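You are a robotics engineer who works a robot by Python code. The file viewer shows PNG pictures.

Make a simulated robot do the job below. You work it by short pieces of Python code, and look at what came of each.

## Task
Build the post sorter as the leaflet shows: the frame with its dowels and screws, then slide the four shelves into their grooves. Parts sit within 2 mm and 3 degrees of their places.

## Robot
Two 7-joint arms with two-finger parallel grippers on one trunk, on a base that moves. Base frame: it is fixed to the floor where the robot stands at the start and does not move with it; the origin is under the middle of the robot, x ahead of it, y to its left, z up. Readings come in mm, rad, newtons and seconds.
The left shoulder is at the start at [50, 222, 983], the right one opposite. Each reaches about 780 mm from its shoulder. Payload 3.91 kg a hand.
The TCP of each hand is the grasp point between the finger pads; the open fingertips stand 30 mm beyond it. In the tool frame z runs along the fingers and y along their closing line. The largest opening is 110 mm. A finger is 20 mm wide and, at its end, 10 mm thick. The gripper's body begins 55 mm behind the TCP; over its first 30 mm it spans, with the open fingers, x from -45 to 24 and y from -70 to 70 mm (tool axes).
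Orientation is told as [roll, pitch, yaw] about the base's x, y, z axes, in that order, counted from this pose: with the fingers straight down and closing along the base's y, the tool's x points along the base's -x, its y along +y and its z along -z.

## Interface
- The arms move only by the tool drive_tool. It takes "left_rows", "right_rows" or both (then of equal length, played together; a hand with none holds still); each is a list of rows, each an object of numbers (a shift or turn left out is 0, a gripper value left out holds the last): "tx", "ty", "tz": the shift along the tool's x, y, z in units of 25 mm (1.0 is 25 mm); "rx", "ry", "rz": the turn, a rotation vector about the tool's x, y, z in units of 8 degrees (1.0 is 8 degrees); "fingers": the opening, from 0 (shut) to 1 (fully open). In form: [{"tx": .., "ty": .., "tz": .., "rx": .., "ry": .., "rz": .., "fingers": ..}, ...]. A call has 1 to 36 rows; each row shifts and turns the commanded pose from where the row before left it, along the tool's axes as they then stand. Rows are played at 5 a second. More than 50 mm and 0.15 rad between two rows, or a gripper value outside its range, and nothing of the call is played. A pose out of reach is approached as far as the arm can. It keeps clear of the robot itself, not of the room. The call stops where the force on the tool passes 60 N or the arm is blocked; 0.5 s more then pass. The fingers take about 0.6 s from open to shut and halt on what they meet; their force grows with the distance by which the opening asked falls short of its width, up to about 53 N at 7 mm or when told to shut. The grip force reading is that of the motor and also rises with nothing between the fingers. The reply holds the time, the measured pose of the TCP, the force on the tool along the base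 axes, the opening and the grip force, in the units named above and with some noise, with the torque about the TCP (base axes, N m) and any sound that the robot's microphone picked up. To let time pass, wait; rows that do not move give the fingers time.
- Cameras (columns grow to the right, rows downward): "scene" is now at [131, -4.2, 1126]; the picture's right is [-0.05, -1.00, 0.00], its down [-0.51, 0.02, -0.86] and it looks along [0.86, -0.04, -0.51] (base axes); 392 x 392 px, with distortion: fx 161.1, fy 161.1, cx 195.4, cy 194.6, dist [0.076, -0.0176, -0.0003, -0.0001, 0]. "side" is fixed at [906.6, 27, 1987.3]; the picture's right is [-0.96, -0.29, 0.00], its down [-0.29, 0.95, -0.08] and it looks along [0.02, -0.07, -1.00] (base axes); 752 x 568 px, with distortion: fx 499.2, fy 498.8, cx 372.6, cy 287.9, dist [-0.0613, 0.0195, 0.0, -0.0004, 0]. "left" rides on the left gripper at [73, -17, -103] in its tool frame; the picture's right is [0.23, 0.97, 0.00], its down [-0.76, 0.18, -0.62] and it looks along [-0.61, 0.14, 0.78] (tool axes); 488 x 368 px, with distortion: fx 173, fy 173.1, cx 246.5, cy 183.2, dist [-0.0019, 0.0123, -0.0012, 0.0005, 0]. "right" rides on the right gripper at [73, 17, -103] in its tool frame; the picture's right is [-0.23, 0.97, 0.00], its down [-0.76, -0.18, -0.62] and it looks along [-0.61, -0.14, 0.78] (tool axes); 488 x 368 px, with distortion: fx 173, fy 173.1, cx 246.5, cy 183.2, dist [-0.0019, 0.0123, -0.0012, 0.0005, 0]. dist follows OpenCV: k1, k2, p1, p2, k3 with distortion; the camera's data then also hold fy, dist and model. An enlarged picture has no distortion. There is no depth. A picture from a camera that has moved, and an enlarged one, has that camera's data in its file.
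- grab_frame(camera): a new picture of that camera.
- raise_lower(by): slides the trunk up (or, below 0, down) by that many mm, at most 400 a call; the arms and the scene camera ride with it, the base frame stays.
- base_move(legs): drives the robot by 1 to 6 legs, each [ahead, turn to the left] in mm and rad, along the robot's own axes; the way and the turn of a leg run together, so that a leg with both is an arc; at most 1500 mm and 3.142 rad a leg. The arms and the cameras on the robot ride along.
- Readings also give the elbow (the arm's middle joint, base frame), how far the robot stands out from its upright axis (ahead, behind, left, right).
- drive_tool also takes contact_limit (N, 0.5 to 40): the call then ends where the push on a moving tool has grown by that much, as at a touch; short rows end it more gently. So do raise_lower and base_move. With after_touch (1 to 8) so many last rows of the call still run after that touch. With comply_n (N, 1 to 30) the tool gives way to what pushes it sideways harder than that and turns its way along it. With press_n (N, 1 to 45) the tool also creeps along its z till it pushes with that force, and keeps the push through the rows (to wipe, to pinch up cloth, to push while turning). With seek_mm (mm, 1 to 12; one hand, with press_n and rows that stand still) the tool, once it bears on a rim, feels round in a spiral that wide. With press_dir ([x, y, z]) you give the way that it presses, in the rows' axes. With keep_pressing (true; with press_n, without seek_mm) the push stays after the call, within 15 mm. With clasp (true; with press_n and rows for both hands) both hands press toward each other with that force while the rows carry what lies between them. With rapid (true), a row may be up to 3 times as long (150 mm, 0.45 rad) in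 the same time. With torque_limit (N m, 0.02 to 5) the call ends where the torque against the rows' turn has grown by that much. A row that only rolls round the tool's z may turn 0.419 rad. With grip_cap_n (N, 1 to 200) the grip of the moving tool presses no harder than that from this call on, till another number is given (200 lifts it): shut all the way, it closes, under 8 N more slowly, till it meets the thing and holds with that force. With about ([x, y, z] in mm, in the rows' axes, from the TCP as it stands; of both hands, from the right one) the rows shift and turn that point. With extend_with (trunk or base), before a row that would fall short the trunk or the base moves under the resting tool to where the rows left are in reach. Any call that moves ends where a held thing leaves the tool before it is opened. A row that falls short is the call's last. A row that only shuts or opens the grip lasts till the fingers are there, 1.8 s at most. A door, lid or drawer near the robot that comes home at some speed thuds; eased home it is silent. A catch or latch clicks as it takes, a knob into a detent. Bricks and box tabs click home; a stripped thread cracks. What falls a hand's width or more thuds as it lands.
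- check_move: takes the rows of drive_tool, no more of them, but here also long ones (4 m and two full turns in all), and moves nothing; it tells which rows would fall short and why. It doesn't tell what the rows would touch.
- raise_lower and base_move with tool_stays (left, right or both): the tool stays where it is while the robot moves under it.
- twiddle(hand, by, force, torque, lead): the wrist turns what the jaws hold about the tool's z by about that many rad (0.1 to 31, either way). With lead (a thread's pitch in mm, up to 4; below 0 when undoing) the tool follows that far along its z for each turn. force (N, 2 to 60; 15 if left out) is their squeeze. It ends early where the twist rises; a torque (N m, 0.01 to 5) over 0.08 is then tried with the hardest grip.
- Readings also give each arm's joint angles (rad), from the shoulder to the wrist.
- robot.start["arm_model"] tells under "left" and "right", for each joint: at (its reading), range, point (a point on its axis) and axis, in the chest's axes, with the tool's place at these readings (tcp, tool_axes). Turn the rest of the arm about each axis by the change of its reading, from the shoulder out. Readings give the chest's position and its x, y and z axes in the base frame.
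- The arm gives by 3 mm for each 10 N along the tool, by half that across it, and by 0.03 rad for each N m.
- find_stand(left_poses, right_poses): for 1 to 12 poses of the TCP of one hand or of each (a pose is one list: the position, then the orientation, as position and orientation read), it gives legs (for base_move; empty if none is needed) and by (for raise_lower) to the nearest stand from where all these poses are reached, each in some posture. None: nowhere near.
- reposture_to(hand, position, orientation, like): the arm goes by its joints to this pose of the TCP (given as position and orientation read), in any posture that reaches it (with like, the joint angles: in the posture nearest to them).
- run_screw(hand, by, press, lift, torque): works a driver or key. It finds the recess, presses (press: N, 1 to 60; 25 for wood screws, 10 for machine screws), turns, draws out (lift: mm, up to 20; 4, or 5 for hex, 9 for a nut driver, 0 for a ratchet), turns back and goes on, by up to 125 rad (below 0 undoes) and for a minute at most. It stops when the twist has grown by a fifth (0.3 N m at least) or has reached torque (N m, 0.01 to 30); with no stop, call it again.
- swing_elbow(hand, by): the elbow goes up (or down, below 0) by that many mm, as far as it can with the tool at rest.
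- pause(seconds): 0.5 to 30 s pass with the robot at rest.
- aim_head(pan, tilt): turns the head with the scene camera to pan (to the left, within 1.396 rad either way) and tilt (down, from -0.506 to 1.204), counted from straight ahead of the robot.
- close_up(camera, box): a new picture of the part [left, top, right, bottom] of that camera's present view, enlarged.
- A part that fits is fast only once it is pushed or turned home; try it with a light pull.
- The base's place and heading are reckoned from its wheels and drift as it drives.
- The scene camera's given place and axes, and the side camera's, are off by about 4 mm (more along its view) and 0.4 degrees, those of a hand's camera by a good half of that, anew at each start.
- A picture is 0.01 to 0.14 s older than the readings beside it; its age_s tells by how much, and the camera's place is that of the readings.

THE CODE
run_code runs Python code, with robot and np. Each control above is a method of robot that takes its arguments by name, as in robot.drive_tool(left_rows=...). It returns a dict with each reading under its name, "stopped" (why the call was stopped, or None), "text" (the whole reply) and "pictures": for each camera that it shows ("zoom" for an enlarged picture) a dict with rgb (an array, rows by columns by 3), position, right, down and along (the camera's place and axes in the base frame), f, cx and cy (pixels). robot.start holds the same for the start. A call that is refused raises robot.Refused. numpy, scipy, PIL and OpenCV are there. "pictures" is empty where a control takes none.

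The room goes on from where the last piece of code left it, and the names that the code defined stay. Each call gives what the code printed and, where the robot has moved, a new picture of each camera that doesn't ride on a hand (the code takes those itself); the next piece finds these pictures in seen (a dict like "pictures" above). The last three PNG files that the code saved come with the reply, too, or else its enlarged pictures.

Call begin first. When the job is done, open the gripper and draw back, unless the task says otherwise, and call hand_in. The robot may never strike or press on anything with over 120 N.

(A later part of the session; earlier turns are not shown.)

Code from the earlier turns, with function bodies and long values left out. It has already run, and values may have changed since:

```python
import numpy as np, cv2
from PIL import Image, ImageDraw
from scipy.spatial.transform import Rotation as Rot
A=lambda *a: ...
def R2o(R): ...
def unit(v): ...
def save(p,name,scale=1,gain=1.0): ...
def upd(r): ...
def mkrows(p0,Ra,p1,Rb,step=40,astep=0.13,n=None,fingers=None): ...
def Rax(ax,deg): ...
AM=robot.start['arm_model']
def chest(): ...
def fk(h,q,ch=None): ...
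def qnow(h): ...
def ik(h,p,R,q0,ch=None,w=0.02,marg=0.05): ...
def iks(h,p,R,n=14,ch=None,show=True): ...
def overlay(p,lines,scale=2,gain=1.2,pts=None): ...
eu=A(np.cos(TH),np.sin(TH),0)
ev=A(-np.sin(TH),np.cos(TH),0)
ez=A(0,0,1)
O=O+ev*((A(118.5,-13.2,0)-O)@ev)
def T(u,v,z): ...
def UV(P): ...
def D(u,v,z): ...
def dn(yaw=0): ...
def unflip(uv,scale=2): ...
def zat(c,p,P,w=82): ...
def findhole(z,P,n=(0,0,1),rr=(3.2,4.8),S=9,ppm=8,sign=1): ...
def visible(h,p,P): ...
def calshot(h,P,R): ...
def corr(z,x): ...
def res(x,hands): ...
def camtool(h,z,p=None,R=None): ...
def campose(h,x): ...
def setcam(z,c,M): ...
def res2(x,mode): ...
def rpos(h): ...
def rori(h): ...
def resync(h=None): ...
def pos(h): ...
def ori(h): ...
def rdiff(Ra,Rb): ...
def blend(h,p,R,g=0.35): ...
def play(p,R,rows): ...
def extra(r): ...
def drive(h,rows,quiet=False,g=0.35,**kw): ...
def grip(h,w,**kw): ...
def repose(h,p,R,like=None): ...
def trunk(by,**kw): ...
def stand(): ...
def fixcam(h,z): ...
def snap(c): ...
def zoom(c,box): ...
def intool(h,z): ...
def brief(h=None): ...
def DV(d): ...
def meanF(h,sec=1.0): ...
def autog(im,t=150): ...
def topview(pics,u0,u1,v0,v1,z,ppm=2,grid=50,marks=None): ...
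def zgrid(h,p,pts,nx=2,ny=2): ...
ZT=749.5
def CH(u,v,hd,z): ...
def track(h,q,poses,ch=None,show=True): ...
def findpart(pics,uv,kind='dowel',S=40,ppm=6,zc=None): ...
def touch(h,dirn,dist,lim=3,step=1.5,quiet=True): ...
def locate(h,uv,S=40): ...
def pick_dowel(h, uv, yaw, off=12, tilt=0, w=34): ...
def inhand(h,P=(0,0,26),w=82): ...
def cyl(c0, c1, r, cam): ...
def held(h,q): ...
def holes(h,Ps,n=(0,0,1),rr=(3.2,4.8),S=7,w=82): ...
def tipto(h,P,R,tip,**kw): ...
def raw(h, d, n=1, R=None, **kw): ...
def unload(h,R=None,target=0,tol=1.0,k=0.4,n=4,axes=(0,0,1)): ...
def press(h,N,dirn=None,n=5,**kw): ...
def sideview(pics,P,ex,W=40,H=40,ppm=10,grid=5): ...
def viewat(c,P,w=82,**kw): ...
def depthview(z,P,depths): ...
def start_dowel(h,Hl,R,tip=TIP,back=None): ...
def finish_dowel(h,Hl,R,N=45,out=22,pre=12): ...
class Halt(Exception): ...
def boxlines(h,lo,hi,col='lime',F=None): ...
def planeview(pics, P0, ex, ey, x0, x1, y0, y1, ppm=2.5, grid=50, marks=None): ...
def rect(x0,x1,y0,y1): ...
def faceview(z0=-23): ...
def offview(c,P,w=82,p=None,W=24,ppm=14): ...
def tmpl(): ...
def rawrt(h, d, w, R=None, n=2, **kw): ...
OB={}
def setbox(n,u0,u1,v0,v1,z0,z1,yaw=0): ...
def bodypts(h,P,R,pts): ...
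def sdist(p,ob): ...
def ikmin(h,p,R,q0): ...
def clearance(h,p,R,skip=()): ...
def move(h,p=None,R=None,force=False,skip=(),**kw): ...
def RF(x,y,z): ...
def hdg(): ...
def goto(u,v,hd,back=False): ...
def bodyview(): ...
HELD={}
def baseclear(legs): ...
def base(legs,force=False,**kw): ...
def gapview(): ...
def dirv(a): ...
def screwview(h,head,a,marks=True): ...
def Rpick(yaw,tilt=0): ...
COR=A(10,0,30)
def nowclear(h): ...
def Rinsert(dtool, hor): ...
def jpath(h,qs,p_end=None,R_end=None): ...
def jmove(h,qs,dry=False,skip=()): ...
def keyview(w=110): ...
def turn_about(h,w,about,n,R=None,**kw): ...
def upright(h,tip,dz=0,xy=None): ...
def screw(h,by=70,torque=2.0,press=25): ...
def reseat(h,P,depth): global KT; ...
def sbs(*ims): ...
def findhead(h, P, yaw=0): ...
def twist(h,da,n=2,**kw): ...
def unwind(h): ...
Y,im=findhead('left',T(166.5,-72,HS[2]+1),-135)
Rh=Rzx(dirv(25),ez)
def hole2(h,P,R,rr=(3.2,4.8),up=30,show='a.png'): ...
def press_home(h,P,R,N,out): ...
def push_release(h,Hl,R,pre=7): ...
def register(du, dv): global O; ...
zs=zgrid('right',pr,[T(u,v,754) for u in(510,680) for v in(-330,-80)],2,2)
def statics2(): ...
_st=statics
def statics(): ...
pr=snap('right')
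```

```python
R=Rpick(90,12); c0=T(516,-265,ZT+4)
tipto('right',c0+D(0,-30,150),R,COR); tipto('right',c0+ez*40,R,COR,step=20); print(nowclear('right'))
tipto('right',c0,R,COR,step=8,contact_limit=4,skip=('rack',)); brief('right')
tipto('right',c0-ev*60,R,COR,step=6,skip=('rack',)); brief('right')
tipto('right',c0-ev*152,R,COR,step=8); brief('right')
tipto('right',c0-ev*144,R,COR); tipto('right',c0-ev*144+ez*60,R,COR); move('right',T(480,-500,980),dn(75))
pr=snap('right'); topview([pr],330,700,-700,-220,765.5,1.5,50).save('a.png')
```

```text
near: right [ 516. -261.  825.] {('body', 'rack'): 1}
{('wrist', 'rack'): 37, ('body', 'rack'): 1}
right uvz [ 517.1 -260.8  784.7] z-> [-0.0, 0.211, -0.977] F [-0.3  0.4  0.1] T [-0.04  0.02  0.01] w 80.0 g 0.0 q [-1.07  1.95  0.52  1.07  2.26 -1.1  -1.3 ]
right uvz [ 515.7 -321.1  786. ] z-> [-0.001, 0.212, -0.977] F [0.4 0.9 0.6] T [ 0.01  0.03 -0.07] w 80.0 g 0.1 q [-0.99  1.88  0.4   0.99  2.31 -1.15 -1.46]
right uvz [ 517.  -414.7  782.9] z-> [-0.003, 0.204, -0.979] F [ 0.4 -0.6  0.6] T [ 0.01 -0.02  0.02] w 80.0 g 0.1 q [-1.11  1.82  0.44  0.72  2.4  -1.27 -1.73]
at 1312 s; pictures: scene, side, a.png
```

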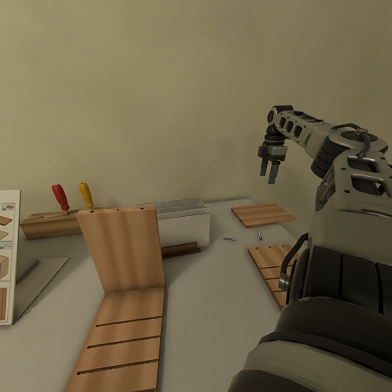

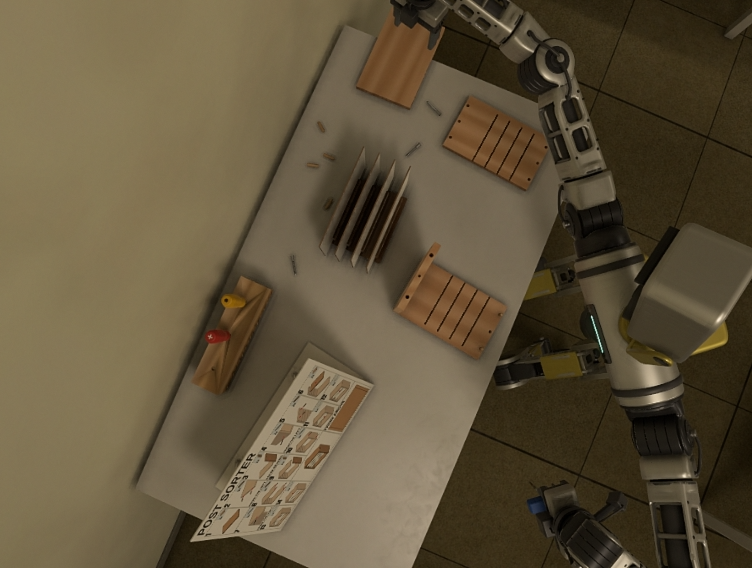

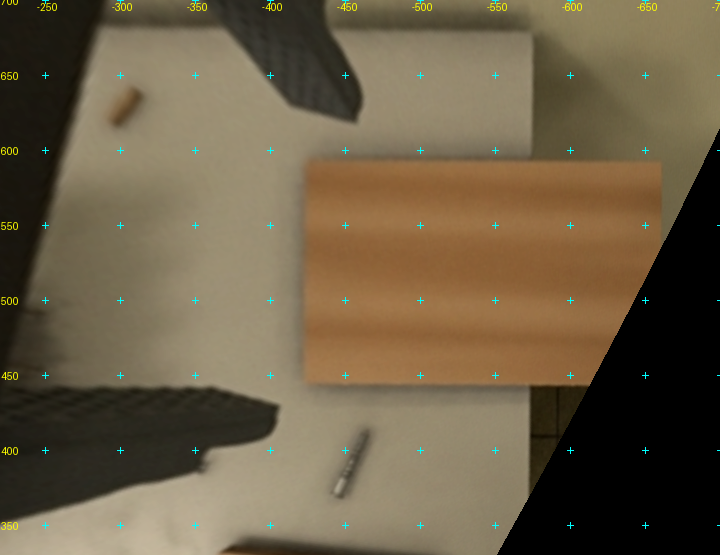

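```python
import inspect
names=[n for n,v in globals().items() if inspect.isfunction(v)]
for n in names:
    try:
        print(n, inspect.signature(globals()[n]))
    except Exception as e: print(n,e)
print(brief())
print(stand())
print(OB)
```

```text
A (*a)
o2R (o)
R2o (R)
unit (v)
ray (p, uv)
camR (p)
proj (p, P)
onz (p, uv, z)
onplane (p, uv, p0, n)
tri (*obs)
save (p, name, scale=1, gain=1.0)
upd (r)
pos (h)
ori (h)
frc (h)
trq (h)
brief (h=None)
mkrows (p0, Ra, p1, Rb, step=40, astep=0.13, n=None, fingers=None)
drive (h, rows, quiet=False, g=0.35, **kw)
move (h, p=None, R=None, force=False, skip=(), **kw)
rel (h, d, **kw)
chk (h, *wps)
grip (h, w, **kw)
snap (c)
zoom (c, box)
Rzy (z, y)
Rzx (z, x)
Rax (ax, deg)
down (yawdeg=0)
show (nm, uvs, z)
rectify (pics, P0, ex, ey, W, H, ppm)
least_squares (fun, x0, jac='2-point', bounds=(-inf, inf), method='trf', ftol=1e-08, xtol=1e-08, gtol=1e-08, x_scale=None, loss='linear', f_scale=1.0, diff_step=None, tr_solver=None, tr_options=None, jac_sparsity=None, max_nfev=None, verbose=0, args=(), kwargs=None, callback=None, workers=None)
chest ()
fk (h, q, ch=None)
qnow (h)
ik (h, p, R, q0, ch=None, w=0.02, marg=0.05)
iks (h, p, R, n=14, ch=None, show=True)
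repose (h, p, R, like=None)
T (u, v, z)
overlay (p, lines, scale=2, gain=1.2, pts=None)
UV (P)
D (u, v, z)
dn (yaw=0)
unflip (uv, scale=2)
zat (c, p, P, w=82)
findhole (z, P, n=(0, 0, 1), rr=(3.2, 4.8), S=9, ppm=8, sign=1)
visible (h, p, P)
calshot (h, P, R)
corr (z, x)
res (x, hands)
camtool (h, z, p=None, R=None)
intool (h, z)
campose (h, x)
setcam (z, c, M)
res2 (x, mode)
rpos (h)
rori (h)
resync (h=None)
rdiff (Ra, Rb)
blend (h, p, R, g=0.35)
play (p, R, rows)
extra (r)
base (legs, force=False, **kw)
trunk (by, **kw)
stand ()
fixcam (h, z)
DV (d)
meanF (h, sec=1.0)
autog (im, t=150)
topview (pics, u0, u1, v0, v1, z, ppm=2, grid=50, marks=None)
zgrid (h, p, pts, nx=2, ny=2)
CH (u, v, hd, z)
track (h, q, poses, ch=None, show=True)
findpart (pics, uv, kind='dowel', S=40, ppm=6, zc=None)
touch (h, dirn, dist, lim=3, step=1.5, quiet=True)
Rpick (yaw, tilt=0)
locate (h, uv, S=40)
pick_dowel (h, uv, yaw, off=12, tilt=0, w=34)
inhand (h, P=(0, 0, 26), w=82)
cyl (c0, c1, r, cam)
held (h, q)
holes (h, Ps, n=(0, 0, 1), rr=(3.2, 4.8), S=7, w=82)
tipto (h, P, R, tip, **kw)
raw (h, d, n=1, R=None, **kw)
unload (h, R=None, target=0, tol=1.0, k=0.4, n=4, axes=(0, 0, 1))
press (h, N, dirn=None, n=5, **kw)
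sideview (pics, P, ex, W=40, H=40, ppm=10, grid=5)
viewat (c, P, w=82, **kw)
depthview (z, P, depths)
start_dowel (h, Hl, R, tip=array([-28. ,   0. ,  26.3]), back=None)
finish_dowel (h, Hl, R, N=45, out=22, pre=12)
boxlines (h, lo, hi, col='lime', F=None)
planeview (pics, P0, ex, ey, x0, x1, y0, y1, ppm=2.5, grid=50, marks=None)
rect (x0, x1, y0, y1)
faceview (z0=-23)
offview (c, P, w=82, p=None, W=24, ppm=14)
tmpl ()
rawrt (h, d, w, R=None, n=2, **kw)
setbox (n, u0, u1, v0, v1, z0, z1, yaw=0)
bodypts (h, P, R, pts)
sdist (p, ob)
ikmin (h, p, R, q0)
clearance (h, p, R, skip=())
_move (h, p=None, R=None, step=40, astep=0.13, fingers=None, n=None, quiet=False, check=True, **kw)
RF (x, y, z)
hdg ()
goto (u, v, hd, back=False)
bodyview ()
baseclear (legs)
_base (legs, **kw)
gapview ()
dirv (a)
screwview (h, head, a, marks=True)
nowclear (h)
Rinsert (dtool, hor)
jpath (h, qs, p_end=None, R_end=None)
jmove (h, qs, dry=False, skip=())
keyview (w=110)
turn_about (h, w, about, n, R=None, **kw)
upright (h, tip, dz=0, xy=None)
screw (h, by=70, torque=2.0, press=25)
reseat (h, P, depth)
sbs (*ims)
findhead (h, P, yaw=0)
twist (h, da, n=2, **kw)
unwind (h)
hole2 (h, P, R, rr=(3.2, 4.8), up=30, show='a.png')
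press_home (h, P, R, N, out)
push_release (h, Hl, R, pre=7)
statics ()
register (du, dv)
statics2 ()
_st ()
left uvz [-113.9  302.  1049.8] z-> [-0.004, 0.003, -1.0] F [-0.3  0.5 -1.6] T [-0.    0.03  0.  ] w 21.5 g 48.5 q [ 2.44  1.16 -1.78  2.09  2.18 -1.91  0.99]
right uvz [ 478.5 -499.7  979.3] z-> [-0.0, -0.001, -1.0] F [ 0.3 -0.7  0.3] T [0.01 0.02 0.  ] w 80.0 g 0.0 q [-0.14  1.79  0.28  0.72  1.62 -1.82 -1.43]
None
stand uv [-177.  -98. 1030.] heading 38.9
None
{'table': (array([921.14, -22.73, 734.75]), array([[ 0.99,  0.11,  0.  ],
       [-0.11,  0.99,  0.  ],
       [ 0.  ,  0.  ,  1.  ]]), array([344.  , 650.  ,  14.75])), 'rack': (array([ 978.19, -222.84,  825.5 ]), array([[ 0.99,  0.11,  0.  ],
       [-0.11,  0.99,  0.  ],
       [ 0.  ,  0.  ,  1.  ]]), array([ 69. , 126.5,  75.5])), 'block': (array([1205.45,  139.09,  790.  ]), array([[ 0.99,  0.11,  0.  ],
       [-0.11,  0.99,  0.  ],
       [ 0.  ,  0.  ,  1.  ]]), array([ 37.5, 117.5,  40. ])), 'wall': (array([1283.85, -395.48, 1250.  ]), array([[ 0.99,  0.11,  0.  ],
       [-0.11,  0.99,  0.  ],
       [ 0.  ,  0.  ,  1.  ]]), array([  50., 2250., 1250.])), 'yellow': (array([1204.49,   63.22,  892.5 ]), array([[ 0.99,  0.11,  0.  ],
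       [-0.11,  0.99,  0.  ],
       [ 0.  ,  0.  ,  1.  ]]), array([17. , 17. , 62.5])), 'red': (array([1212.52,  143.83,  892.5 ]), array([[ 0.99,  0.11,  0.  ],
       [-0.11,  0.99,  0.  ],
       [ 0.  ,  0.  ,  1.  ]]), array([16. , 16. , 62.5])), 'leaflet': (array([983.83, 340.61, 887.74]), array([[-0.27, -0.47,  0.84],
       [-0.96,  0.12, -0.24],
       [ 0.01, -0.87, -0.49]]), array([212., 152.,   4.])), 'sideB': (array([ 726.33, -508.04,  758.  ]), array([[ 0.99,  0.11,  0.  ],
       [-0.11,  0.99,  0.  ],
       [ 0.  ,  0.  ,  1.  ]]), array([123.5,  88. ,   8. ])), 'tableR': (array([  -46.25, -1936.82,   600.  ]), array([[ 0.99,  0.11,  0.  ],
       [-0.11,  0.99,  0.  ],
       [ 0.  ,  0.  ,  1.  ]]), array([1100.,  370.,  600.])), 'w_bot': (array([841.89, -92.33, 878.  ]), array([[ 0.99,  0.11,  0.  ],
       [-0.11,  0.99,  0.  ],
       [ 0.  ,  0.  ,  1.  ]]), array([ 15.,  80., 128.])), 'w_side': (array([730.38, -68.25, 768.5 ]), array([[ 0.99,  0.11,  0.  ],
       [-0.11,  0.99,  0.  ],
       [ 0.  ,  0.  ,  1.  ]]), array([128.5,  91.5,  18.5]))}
at 1312 s; pictures: none, as the robot has not moved
```

```python
import dis,types
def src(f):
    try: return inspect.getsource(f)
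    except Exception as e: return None
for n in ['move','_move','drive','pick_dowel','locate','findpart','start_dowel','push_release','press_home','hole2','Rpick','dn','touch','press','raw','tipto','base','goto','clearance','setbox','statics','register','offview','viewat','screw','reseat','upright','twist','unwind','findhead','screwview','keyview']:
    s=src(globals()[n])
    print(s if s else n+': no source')
```

```text
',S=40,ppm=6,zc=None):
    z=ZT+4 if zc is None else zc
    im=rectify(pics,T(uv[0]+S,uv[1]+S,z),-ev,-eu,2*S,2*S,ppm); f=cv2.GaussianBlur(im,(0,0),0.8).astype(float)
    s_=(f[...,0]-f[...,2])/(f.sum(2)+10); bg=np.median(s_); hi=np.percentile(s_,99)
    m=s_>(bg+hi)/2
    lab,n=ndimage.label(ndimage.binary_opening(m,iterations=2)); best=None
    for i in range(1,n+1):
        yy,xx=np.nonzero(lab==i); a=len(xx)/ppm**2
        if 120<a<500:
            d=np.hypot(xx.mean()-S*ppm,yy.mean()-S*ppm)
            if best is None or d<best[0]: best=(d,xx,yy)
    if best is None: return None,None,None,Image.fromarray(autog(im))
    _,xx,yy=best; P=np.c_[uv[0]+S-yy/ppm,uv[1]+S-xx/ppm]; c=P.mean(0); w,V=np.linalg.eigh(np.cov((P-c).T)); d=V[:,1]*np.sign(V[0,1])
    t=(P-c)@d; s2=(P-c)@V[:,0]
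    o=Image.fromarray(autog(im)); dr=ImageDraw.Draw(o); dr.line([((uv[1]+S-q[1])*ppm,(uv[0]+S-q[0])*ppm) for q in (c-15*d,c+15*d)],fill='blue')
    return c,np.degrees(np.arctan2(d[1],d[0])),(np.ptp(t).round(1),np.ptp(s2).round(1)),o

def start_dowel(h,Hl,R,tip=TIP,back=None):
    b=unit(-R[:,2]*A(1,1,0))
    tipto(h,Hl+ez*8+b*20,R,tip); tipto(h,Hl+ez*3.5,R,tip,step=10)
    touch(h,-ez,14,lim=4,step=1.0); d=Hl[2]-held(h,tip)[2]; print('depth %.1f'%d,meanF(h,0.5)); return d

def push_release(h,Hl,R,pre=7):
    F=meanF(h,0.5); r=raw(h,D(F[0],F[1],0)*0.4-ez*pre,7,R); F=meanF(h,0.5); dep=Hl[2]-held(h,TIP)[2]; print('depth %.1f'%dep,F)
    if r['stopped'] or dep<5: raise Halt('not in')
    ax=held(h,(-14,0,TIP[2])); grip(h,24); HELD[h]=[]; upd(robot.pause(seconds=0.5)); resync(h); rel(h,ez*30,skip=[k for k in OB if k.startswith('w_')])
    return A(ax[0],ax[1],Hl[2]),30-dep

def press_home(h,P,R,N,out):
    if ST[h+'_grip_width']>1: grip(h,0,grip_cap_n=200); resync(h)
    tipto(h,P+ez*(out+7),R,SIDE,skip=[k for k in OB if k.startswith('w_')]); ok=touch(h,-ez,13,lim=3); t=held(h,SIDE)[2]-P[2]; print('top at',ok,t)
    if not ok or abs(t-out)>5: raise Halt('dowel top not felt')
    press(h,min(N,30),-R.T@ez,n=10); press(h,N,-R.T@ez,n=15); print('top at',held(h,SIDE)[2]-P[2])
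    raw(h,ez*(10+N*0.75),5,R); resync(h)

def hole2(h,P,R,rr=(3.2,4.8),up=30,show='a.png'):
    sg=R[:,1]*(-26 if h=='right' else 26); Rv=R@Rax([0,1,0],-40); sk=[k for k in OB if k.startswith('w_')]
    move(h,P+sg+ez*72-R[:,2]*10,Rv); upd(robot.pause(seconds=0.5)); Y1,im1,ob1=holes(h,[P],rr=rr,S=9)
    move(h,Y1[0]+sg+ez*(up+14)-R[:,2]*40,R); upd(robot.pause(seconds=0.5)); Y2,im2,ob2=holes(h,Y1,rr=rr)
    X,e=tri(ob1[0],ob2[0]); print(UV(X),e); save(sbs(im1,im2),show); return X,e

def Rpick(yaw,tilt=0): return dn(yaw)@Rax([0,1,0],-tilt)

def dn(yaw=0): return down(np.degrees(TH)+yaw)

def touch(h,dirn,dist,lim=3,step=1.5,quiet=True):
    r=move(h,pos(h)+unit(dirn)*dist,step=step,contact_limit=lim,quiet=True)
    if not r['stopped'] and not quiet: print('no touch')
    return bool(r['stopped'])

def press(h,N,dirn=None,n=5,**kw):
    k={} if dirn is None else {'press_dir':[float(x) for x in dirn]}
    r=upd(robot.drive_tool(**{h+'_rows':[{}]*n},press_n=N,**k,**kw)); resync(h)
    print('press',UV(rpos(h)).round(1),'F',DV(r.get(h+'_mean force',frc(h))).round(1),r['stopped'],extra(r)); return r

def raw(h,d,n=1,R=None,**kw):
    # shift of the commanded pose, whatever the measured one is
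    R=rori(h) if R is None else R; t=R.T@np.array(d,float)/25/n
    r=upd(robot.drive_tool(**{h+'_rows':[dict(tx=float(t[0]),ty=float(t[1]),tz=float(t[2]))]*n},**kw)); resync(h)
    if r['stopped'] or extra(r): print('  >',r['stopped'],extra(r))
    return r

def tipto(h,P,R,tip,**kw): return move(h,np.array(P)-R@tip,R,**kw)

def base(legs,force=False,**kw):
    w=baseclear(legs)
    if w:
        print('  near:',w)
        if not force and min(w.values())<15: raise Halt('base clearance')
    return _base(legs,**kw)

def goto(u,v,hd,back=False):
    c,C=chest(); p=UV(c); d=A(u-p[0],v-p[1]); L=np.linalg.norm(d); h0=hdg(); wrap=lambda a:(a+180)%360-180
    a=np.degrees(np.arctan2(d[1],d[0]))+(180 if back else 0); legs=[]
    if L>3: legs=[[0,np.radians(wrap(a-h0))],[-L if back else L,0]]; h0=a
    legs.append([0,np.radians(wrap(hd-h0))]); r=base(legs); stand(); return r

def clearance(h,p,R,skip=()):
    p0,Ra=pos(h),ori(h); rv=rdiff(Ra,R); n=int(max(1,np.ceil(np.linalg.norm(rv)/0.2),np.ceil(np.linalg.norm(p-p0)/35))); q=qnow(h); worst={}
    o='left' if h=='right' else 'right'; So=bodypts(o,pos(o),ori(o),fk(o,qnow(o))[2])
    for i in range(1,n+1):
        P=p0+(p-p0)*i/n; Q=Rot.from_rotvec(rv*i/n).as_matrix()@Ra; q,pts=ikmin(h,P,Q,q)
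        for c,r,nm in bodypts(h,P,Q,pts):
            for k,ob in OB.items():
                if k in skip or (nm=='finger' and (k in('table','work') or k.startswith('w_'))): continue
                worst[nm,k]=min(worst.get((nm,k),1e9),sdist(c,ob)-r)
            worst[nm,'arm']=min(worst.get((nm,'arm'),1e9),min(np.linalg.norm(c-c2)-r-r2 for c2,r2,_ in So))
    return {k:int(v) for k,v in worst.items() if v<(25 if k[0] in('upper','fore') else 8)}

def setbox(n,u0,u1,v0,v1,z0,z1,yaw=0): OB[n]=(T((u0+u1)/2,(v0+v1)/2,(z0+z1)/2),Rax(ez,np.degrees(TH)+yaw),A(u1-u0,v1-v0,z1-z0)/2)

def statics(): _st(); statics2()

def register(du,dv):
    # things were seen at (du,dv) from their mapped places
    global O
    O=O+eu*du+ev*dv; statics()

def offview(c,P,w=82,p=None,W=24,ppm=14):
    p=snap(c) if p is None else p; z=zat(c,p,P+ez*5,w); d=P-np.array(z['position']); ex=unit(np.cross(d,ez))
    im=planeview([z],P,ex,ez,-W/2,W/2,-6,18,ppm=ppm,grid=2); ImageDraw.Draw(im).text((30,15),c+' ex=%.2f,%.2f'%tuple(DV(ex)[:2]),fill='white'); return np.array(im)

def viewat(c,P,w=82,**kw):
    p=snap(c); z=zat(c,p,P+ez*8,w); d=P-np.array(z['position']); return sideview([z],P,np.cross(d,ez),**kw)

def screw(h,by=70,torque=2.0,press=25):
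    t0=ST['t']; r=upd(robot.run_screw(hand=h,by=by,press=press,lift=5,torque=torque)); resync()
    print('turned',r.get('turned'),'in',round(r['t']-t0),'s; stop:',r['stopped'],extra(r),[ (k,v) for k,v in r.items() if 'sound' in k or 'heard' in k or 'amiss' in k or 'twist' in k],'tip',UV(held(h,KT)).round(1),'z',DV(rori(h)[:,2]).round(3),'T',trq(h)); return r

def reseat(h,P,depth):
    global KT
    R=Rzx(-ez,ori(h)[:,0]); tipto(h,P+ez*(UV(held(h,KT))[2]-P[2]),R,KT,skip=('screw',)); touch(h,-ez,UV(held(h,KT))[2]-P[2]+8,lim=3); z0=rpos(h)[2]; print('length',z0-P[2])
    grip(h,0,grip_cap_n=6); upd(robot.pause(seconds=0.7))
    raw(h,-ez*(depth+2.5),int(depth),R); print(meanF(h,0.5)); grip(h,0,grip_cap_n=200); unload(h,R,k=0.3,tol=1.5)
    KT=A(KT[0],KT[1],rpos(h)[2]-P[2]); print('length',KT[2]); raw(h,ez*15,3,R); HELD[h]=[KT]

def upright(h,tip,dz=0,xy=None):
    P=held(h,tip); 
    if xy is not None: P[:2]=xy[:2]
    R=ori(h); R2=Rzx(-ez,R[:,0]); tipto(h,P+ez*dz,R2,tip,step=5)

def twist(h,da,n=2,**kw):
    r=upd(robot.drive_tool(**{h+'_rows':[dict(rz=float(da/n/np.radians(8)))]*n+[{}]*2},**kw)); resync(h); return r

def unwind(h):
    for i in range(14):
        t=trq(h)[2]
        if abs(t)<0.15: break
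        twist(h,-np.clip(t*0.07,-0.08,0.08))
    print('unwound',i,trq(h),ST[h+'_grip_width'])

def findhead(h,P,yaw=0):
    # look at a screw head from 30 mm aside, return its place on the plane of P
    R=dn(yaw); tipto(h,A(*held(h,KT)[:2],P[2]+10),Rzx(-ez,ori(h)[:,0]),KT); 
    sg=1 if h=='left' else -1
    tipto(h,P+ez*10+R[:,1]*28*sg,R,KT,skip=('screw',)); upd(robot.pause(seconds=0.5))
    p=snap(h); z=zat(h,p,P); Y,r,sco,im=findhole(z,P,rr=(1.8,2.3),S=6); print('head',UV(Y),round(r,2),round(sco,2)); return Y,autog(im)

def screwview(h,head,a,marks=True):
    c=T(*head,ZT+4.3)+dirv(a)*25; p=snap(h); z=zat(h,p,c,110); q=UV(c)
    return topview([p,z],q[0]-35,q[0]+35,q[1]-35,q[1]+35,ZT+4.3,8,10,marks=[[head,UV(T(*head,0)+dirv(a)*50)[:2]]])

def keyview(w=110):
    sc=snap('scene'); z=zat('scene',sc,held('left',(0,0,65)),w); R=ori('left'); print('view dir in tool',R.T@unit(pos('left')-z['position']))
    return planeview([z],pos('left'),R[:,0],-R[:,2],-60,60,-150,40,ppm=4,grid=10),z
at 1312 s; pictures: none, as the robot has not moved
```

```python
sd=snap('side'); sc=snap('scene'); rc=snap('right')
zs=zgrid('side',sd,[T(0,-700,ZT),T(700,-700,ZT),T(0,250,ZT),T(700,250,ZT)],2,2)
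im=topview([sd]+zs,-50,720,-720,300,ZT,1.3,50); save(im,'a.png')
save(sc,'b.png',2); save(rc,'c.png',2)
print(sd['rgb'].shape)
```

```text
Traceback (most recent call last):
  File "code132", line 3, in <module>
    im=topview([sd]+zs,-50,720,-720,300,ZT,1.3,50); save(im,'a.png')
                                                    ~~~~^^^^^^^^^^^^
AttributeError: 'Image' object has no attribute 'astype'
at 1312 s; pictures: 1438_zoom.png, 1439_zoom.png, 1440_zoom.png
```

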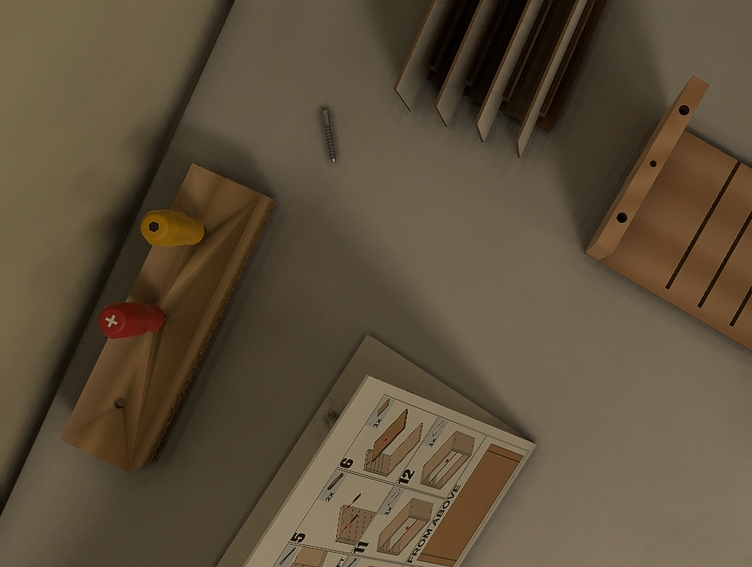

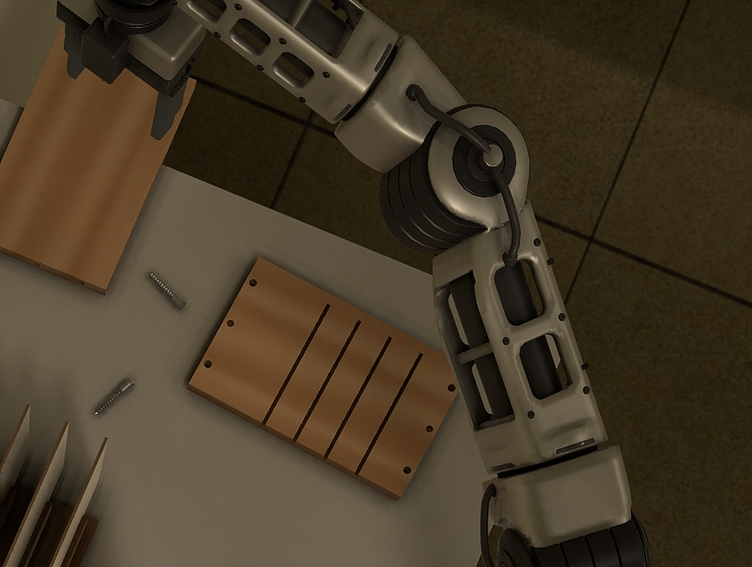

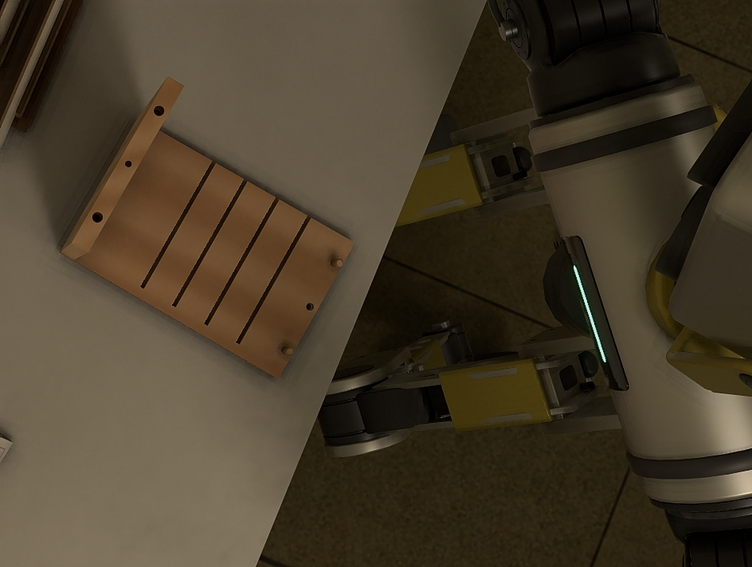

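```python
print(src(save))
def sv(im,name): 
    (im if isinstance(im,Image.Image) else Image.fromarray(np.asarray(im).astype(np.uint8))).save(name)
sv(im,'a.png'); save(sc,'b.png',2); save(rc,'c.png',2)
```

```text
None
at 1312 s; pictures: a.png, b.png, c.png
```

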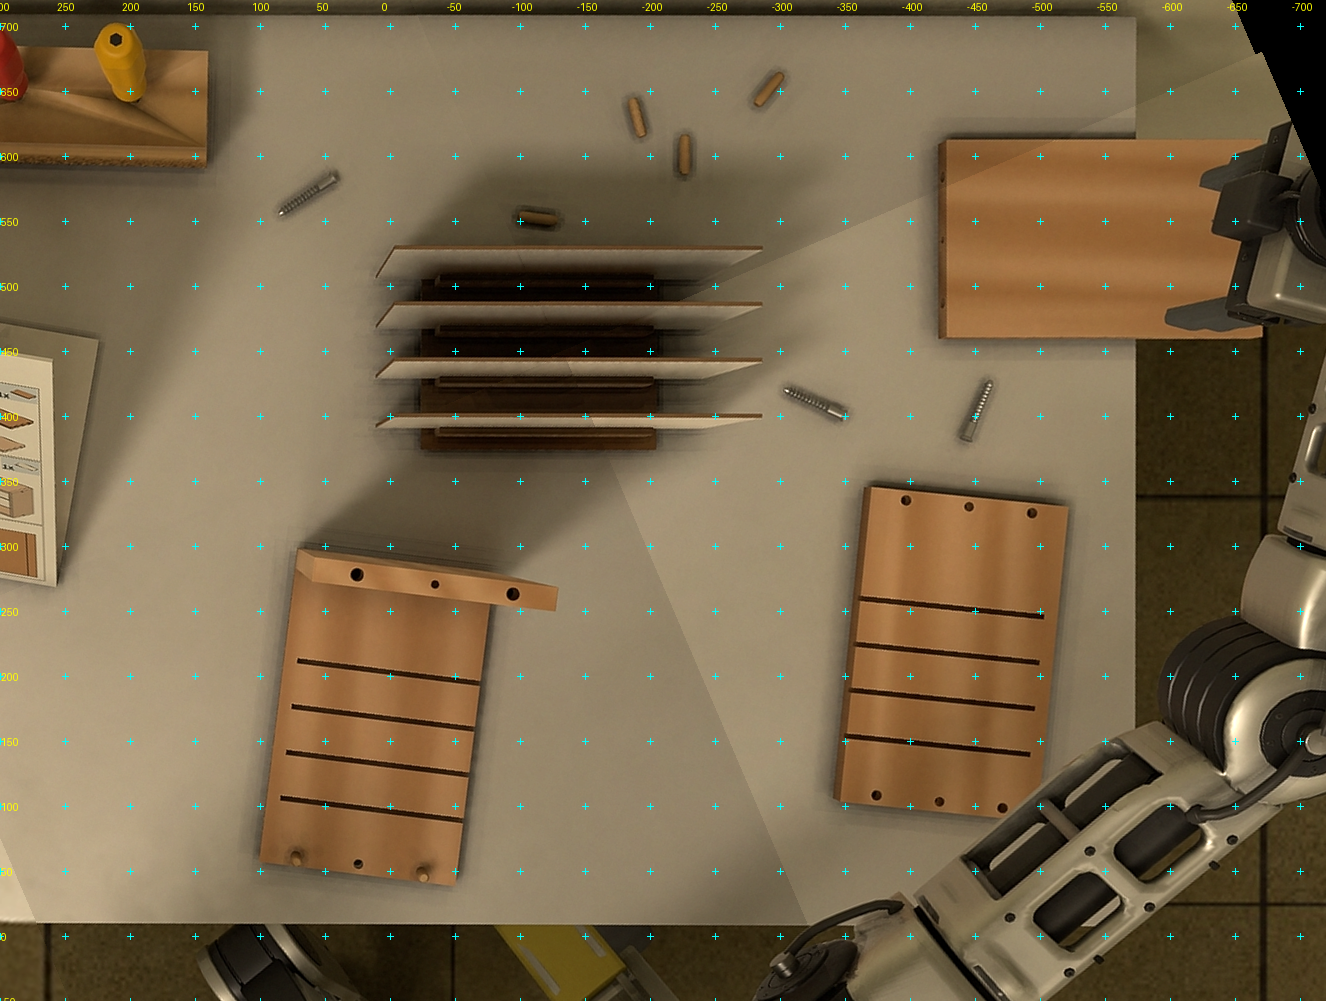

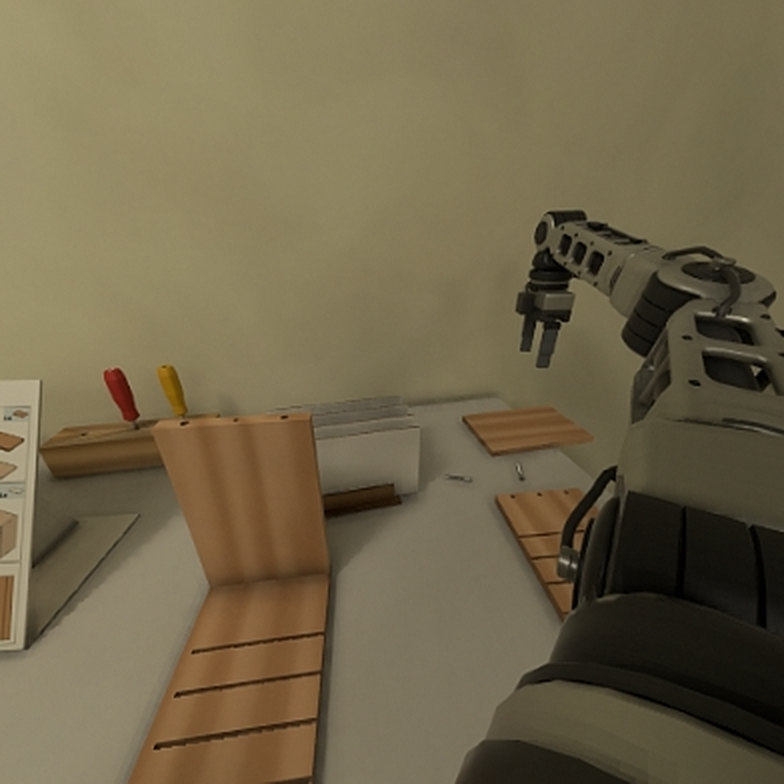

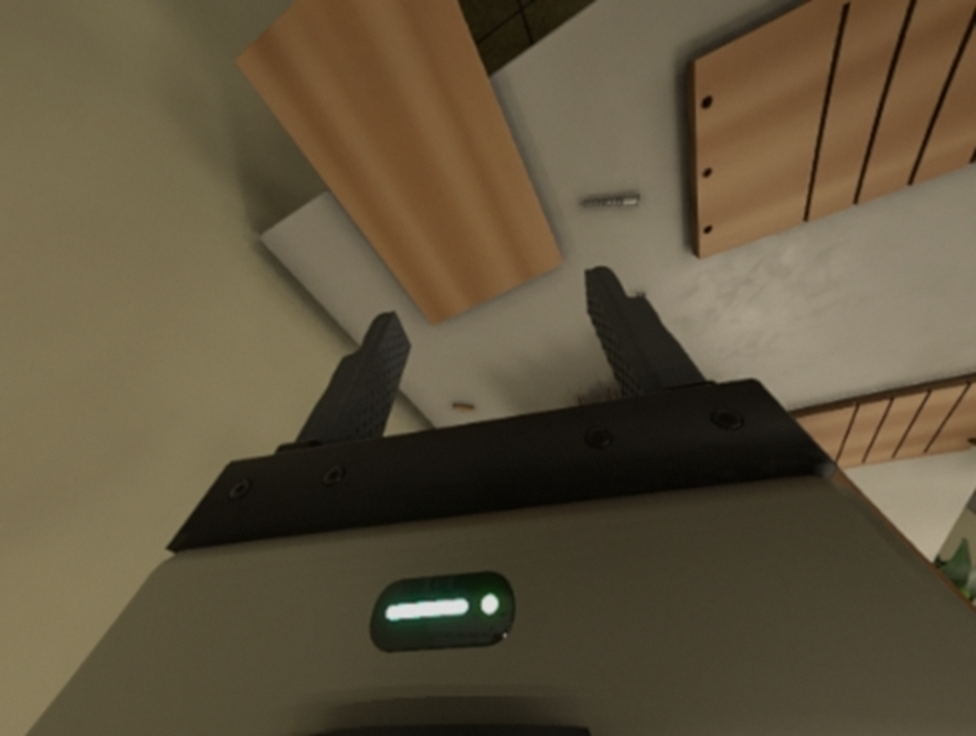

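```python
def lean(R,deg,toward):
    # lean the fingers by deg so that they point toward the horizontal direction 'toward' (table degrees)
    return Rax(np.cross(dirv(toward),ez),deg)@R
def test(h,poses,q=None,ch=None,skip=(),w=None):
    q=qnow(h) if q is None else q; rg=np.array(AM[h]['range']); p0,Ra,_=fk(h,q,ch)
    for p,R in poses:
        rv=rdiff(Ra,R); n=int(max(1,np.linalg.norm(rv)/0.25,np.linalg.norm(p-p0)/60)); we=0; worst={}; mm=9
        for i in range(1,n+1):
            P=p0+(p-p0)*i/n; Q=Rot.from_rotvec(rv*i/n).as_matrix()@Ra
            q,e,ea,pts=ik(h,P,Q,q,ch); we=max(we,e,ea*100); mm=min(mm,np.minimum(q-rg[:,0],rg[:,1]-q).min())
            for c,r,nm in bodypts(h,P,Q,pts):
                for k,ob in OB.items():
                    if k in skip or (nm=='finger' and k=='table'): continue
                    worst[nm,k]=min(worst.get((nm,k),1e9),sdist(c,ob)-r)
        p0,Ra=p,R
        print(UV(p).round(),'q',q.round(2),'err %.1f marg %.2f'%(we,mm),'sw %.0f'%np.linalg.norm(pts[5]-pts[1]),'elb',UV(pts[3]).round(),{k:int(v) for k,v in worst.items() if v<30})
    return q
print(DV(lean(dn(90),5,0)[:,2]), AM['right']['range'])
h='right'
R6=lean(dn(90),6,0)
test(h,[(T(520,-330,960),R6),(T(580,-235,930),R6),(T(587,-226.5,ZT)-R6[:,2]*31,R6)])
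R7=Rpick(55,0); R7=lean(R7,10,10)
test(h,[(T(520,-330,960),R7),(T(590,-200,930),R7),(T(615.5,-190.5,ZT)-R7[:,2]*31,R7)])
R5=Rpick(-25,16)
test(h,[(T(520,-330,960),Rpick(10,10)),(T(600,-280,900),R5),(T(636,-291.5,ZT)-R5[:,2]*31,R5)])
R8=lean(dn(173),5,180)
test(h,[(T(500,-330,960),dn(130)),(T(535,-114,950),R8),(T(543,-114,ZT)-R8[:,2]*31,R8)])
```

```text
[ 0.09  0.   -1.  ] [[-1.15192, 2.96706], [-0.40143, 2.56563], [-2.56563, 2.56563], [0.03491, 2.51327], [-2.86234, 2.86234], [-2.00713, 2.00713], [-3.00197, 3.00197]]
[ 520. -330.  960.] q [-0.4   1.98  0.25  1.09  1.96 -1.49 -1.23] err 0.0 marg 0.41 sw 521 elb [ 222. -408. 1137.] {}
[ 580. -235.  930.] q [-1.03  2.26  0.62  0.67  2.15 -1.43 -1.28] err 0.0 marg 0.12 sw 566 elb [ 279. -302. 1118.] {}
[ 584. -226.  780.] q [-1.1   2.39  0.    0.93  2.75 -0.89 -1.37] err 20.1 marg 0.05 sw 541 elb [ 287. -270. 1111.] {('body', 'rack'): 0, ('finger', 'rack'): 26}
[ 520. -330.  960.] q [-0.28  1.94  0.19  1.18  1.9  -1.43 -0.58] err 0.0 marg 0.44 sw 510 elb [ 213. -424. 1131.] {}
[ 590. -200.  930.] q [-1.05  2.29  0.67  0.7   2.13 -1.36 -0.6 ] err 0.0 marg 0.10 sw 564 elb [ 281. -290. 1118.] {('finger', 'rack'): 21}
[ 610. -191.  780.] q [-1.1   2.44  0.    0.95  2.78 -0.79 -0.73] err 34.9 marg 0.05 sw 539 elb [ 286. -255. 1115.] {('body', 'rack'): 27, ('cam', 'rack'): 8}
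[ 520. -330.  960.] q [-0.28  1.94  0.19  1.18  1.9  -1.43  0.2 ] err 0.0 marg 0.37 sw 510 elb [ 213. -424. 1130.] {}
[ 600. -280.  900.] q [-0.98  2.19  0.48  0.81  2.02 -1.21  0.78] err 0.0 marg 0.17 sw 554 elb [ 274. -325. 1116.] {}
[ 628. -288.  779.] q [-1.1   2.31  0.    0.89  2.54 -0.76  0.67] err 32.6 marg 0.05 sw 545 elb [ 285. -292. 1103.] {('cam', 'rack'): 10}
[ 500. -330.  960.] q [-0.4   2.    0.23  1.09  2.01 -1.58 -1.93] err 0.0 marg 0.36 sw 521 elb [ 222. -407. 1139.] {}
[ 535. -114.  950.] q [-1.1   2.52  0.62  0.58  2.36 -1.64 -2.58] err 1.7 marg 0.05 sw 573 elb [ 283. -225. 1128.] {('finger', 'rack'): 24}
[ 546. -114.  780.] q [-1.1   2.52  0.16  1.01  2.69 -1.03 -2.6 ] err 37.2 marg 0.05 sw 531 elb [ 285. -232. 1122.] {('wrist', 'rack'): 19, ('body', 'rack'): 7, ('finger', 'rack'): 27}
at 1312 s; pictures: none, as the robot has not moved
```

```python
G={'d6':(T(587,-226.5,ZT)-R6[:,2]*31,R6),'d7':(T(615.5,-190.5,ZT)-R7[:,2]*31,R7),'d5':(T(636,-291.5,ZT)-R5[:,2]*31,R5),'d8':(T(543,-114,ZT)-R8[:,2]*31,R8)}
for k,(p,R) in G.items():
    print(k); S=iks('right',p,R,n=24)
print(UV(fk('right',qnow('right'))[2][1]), chest()[0])
print(robot.check_move(right_rows=mkrows(pos('right'),ori('right'),T(580,-235,930),R6)+mkrows(T(580,-235,930),R6,*G['d6']))['text'])
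```

```text
d6
q [ 1.38  0.98 -1.43  0.67 -1.66  1.38  1.94] margin 0.63 elbow [ 819. -404.  998.]
q [1.41 0.32 1.51 0.67 1.78 1.42 1.25] margin 0.59 elbow [ 832. -251.  987.]
q [1.61 0.36 2.01 0.67 1.21 1.22 1.27] margin 0.55 elbow [ 836. -257. 1032.]
q [ 1.38  0.32  1.42  0.67 -1.26 -1.46 -1.88] margin 0.55 elbow [ 831. -252.  979.]
q [ 1.21  0.94 -1.    0.67  1.19 -1.48 -1.22] margin 0.53 elbow [ 817. -400.  974.]
d7
q [1.41 0.4  1.45 0.41 1.86 1.34 2.04] margin 0.37 elbow [ 835. -274.  990.]
q [ 1.23  0.71 -0.51  0.41  0.7  -1.45 -0.75] margin 0.37 elbow [ 830. -339.  968.]
q [ 1.36  0.41  1.24  0.41 -1.06 -1.39 -1.08] margin 0.37 elbow [ 834. -277.  981.]
q [ 1.41  0.8  -1.43  0.41 -1.65  1.3   2.47] margin 0.37 elbow [ 833. -352.  996.]
d5
q [ 1.35  0.87 -1.26  0.33  1.23 -1.25  0.59] margin 0.29 elbow [ 827. -375.  991.]
q [ 1.39  0.88 -1.47  0.33 -1.73  1.22 -2.55] margin 0.29 elbow [ 828. -375.  996.]
q [ 1.25  0.83 -0.71  0.33  0.77 -1.31  0.54] margin 0.29 elbow [ 827. -369.  979.]
q [ 1.33  0.57  1.14  0.33 -1.04 -1.28  0.26] margin 0.29 elbow [ 834. -324.  980.]
q [ 1.2   0.73 -0.03  0.33  0.15 -1.36  0.45] margin 0.29 elbow [ 828. -355.  969.]
q [ 1.41  0.68  1.47  0.08  1.68  1.21 -2.77] margin 0.05 elbow [ 832. -355.  997.]
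d8
q [1.52 0.22 1.81 0.48 1.4  1.51 0.1 ] margin 0.45 elbow [ 827. -220. 1010.]
q [ 1.45  0.69 -1.54  0.48 -1.53  1.54  0.59] margin 0.45 elbow [ 837. -320. 1001.]
q [ 1.39  0.69 -1.3   0.48  1.41 -1.59 -2.56] margin 0.42 elbow [ 836. -320.  990.]
q [ 1.29  0.65 -0.9   0.48  1.07 -1.67 -2.59] margin 0.34 elbow [ 833. -314.  974.]
q [ 1.66  0.32  2.48  0.48 -2.47 -1.36 -2.95] margin 0.05 elbow [ 832. -240. 1040.]
[   0.98 -239.35 1030.12] [ 379.4 -140.6 1030.1]
right hand would fall short: row 12 (row 12: joint 1, 5 at its end (1 is at the shoulder); short by 38.0 mm and 0.0 rad; another posture of the arm reaches the last pose; with extend_with the robot looks for a place from which the rows are in reach)
at 1312 s; pictures: scene, side
```

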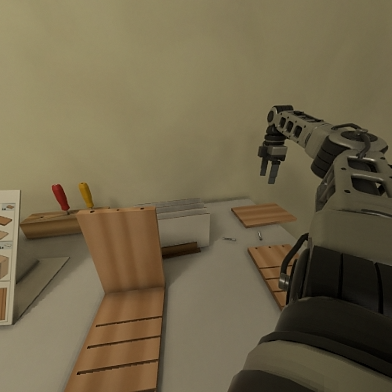

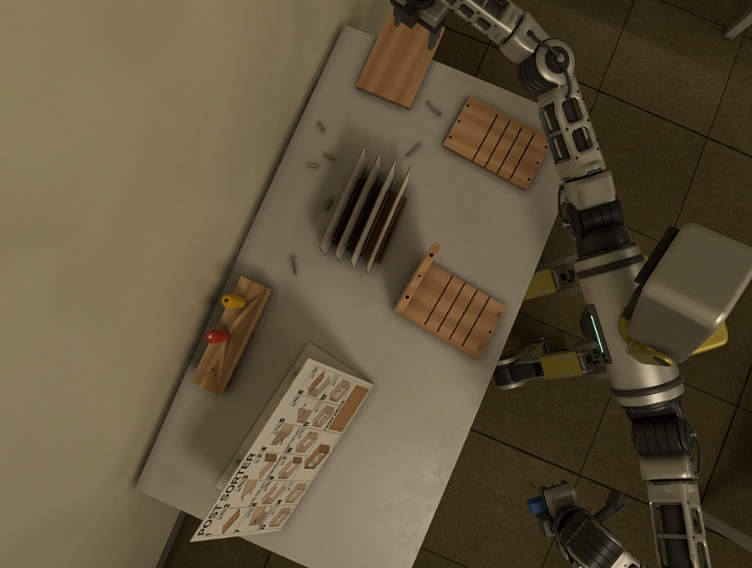

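```python
h='right'
move(h,T(470,-400,980),dn(75))
print(qnow(h),UV(fk(h,qnow(h))[2][3]))
r=upd(robot.swing_elbow(hand=h,by=-90)); resync(h); print(extra(r),r['stopped'])
print(qnow(h),UV(fk(h,qnow(h))[2][3])); brief(h)
```

```text
[ 0.    1.72  0.27  1.15  1.6  -1.88 -1.03] [ 199.66 -456.13 1080.9 ]
[] None
[-0.53  1.64  0.97  1.15  1.44 -1.99 -1.04] [ 207.1  -451.46 1056.07]
right uvz [ 468.  -400.6  980.8] z-> [0.0, 0.001, -1.0] F [ 0.4 -0.4  0.5] T [-0.01 -0.01 -0.02] w 80.0 g 0.1 q [-0.53  1.64  0.97  1.15  1.44 -1.99 -1.04]
at 1315 s; pictures: scene, side
```

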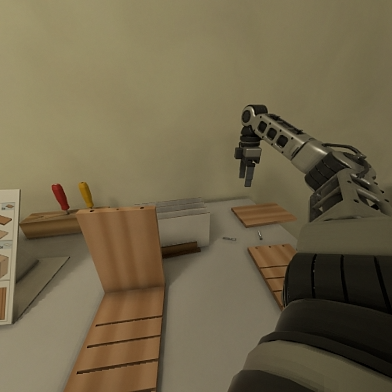

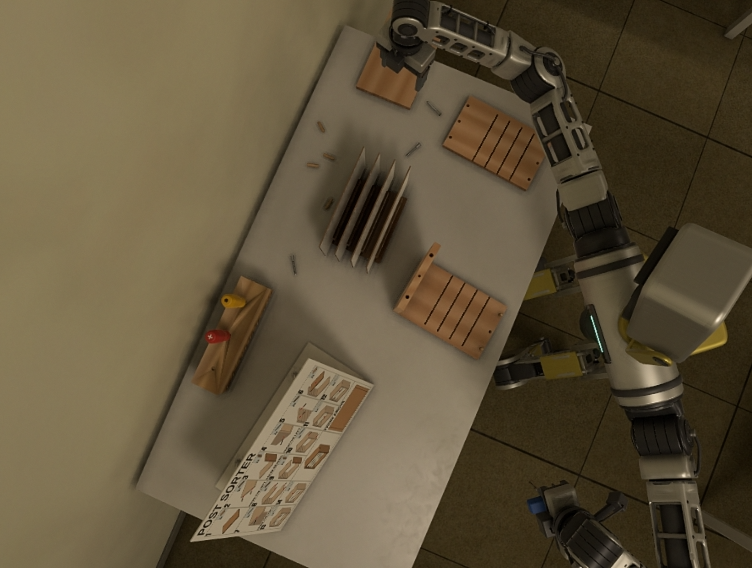

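```python
def simj(h,q1,q0=None,n=20,skip=()):
    q0=qnow(h) if q0 is None else q0; worst={}; Ps=[]
    o='left' if h=='right' else 'right'; So=bodypts(o,pos(o),ori(o),fk(o,qnow(o))[2])
    for t in np.linspace(0,1,n):
        P,Q,pts=fk(h,q0+(q1-q0)*t); Ps.append(UV(P))
        for c,r,nm in bodypts(h,P,Q,pts)+[(P+Q@np.array(q),5,'held') for q in HELD.get(h,[])]:
            for k,ob in OB.items():
                if k not in skip: worst[nm,k]=min(worst.get((nm,k),1e9),sdist(c,ob)-r)
            worst[nm,'arm']=min(worst.get((nm,'arm'),1e9),min(np.linalg.norm(c-c2)-r-r2 for c2,r2,_ in So))
    Ps=np.array(Ps); w={k:int(v) for k,v in worst.items() if v<50}
    print('box',Ps.min(0).round(),Ps.max(0).round(),w); return w
Pt=T(490,-390,930); Rt=dn(80)
q1,e,ea,pts=ik(h,Pt,Rt,A(1.5,1.2,-1.3,1.0,1.4,-1.7,-1.1)); print(q1,e,ea,UV(pts[3]))
simj(h,q1)
test(h,[(T(570,-300,900),R6),(T(585,-280,830),R6),G['d6']],q=q1)
```

```text
[ 1.71  1.49 -1.39  1.09  1.43 -1.86 -1.14] 0.0037444456986326035 1.185981067152191e-05 [ 217.63 -442.12 1039.42]
box [ 464. -421.  924.] [ 490. -390.  981.] {}
[ 570. -300.  900.] q [ 1.7   1.16 -1.53  0.78  1.46 -1.62 -1.29] err 0.0 marg 0.28 sw 557 elb [ 271. -361. 1048.] {}
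[ 585. -280.  830.] q [ 1.47  1.07 -1.41  0.66  1.45 -1.48 -1.31] err 0.0 marg 0.53 sw 567 elb [ 282. -335. 1017.] {('body', 'rack'): 28}
[ 584. -226.  780.] q [ 1.34  0.96 -1.33  0.65  1.41 -1.4  -1.21] err 0.0 marg 0.61 sw 568 elb [ 287. -307.  992.] {('fore', 'rack'): 27, ('body', 'rack'): 0, ('finger', 'rack'): 28}
at 1315 s; pictures: none, as the robot has not moved
```

```python
def repo(h,P,R,like):
    r=upd(robot.reposture_to(hand=h,position=[float(x) for x in P],orientation=[float(x) for x in R2o(R)],like=[float(x) for x in like])); resync()
    print(r['stopped'],extra(r),qnow(h)); return r
repo(h,Pt,Rt,q1); brief(h)
R6=lean(dn(90),4,0)
move(h,T(570,-330,900),R6,fingers=60/110)
upd(robot.pause(seconds=0.5))
p=snap(h); save(p,'a.png',2)
for nm,uv in [('d5',(636,-291.5)),('d6',(587,-226.5)),('d7',(615.5,-190.5))]:
    c,a,sz,o=findpart([p,zat(h,p,T(*uv,ZT+4),100)],uv,S=30); print(nm,c,a,sz)
```

```text
None [] [-1.18  1.65  1.48  1.09  1.46 -1.86 -1.13]
right uvz [ 491.  -390.5  929. ] z-> [-0.003, 0.002, -1.0] F [ 0.1 -0.4 -0.5] T [0.01 0.   0.  ] w 80.0 g 0.0 q [-1.18  1.65  1.48  1.09  1.46 -1.86 -1.13]
d5 [ 636.05 -292.36] -39.93953008484976 (np.float64(30.2), np.float64(9.6))
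d6 [ 586.92 -227.59] -0.7615636797416999 (np.float64(30.7), np.float64(10.6))
d7 [ 615.6  -191.89] 16.52677697666752 (np.float64(31.8), np.float64(11.0))
at 1321 s; pictures: scene, side, a.png
```

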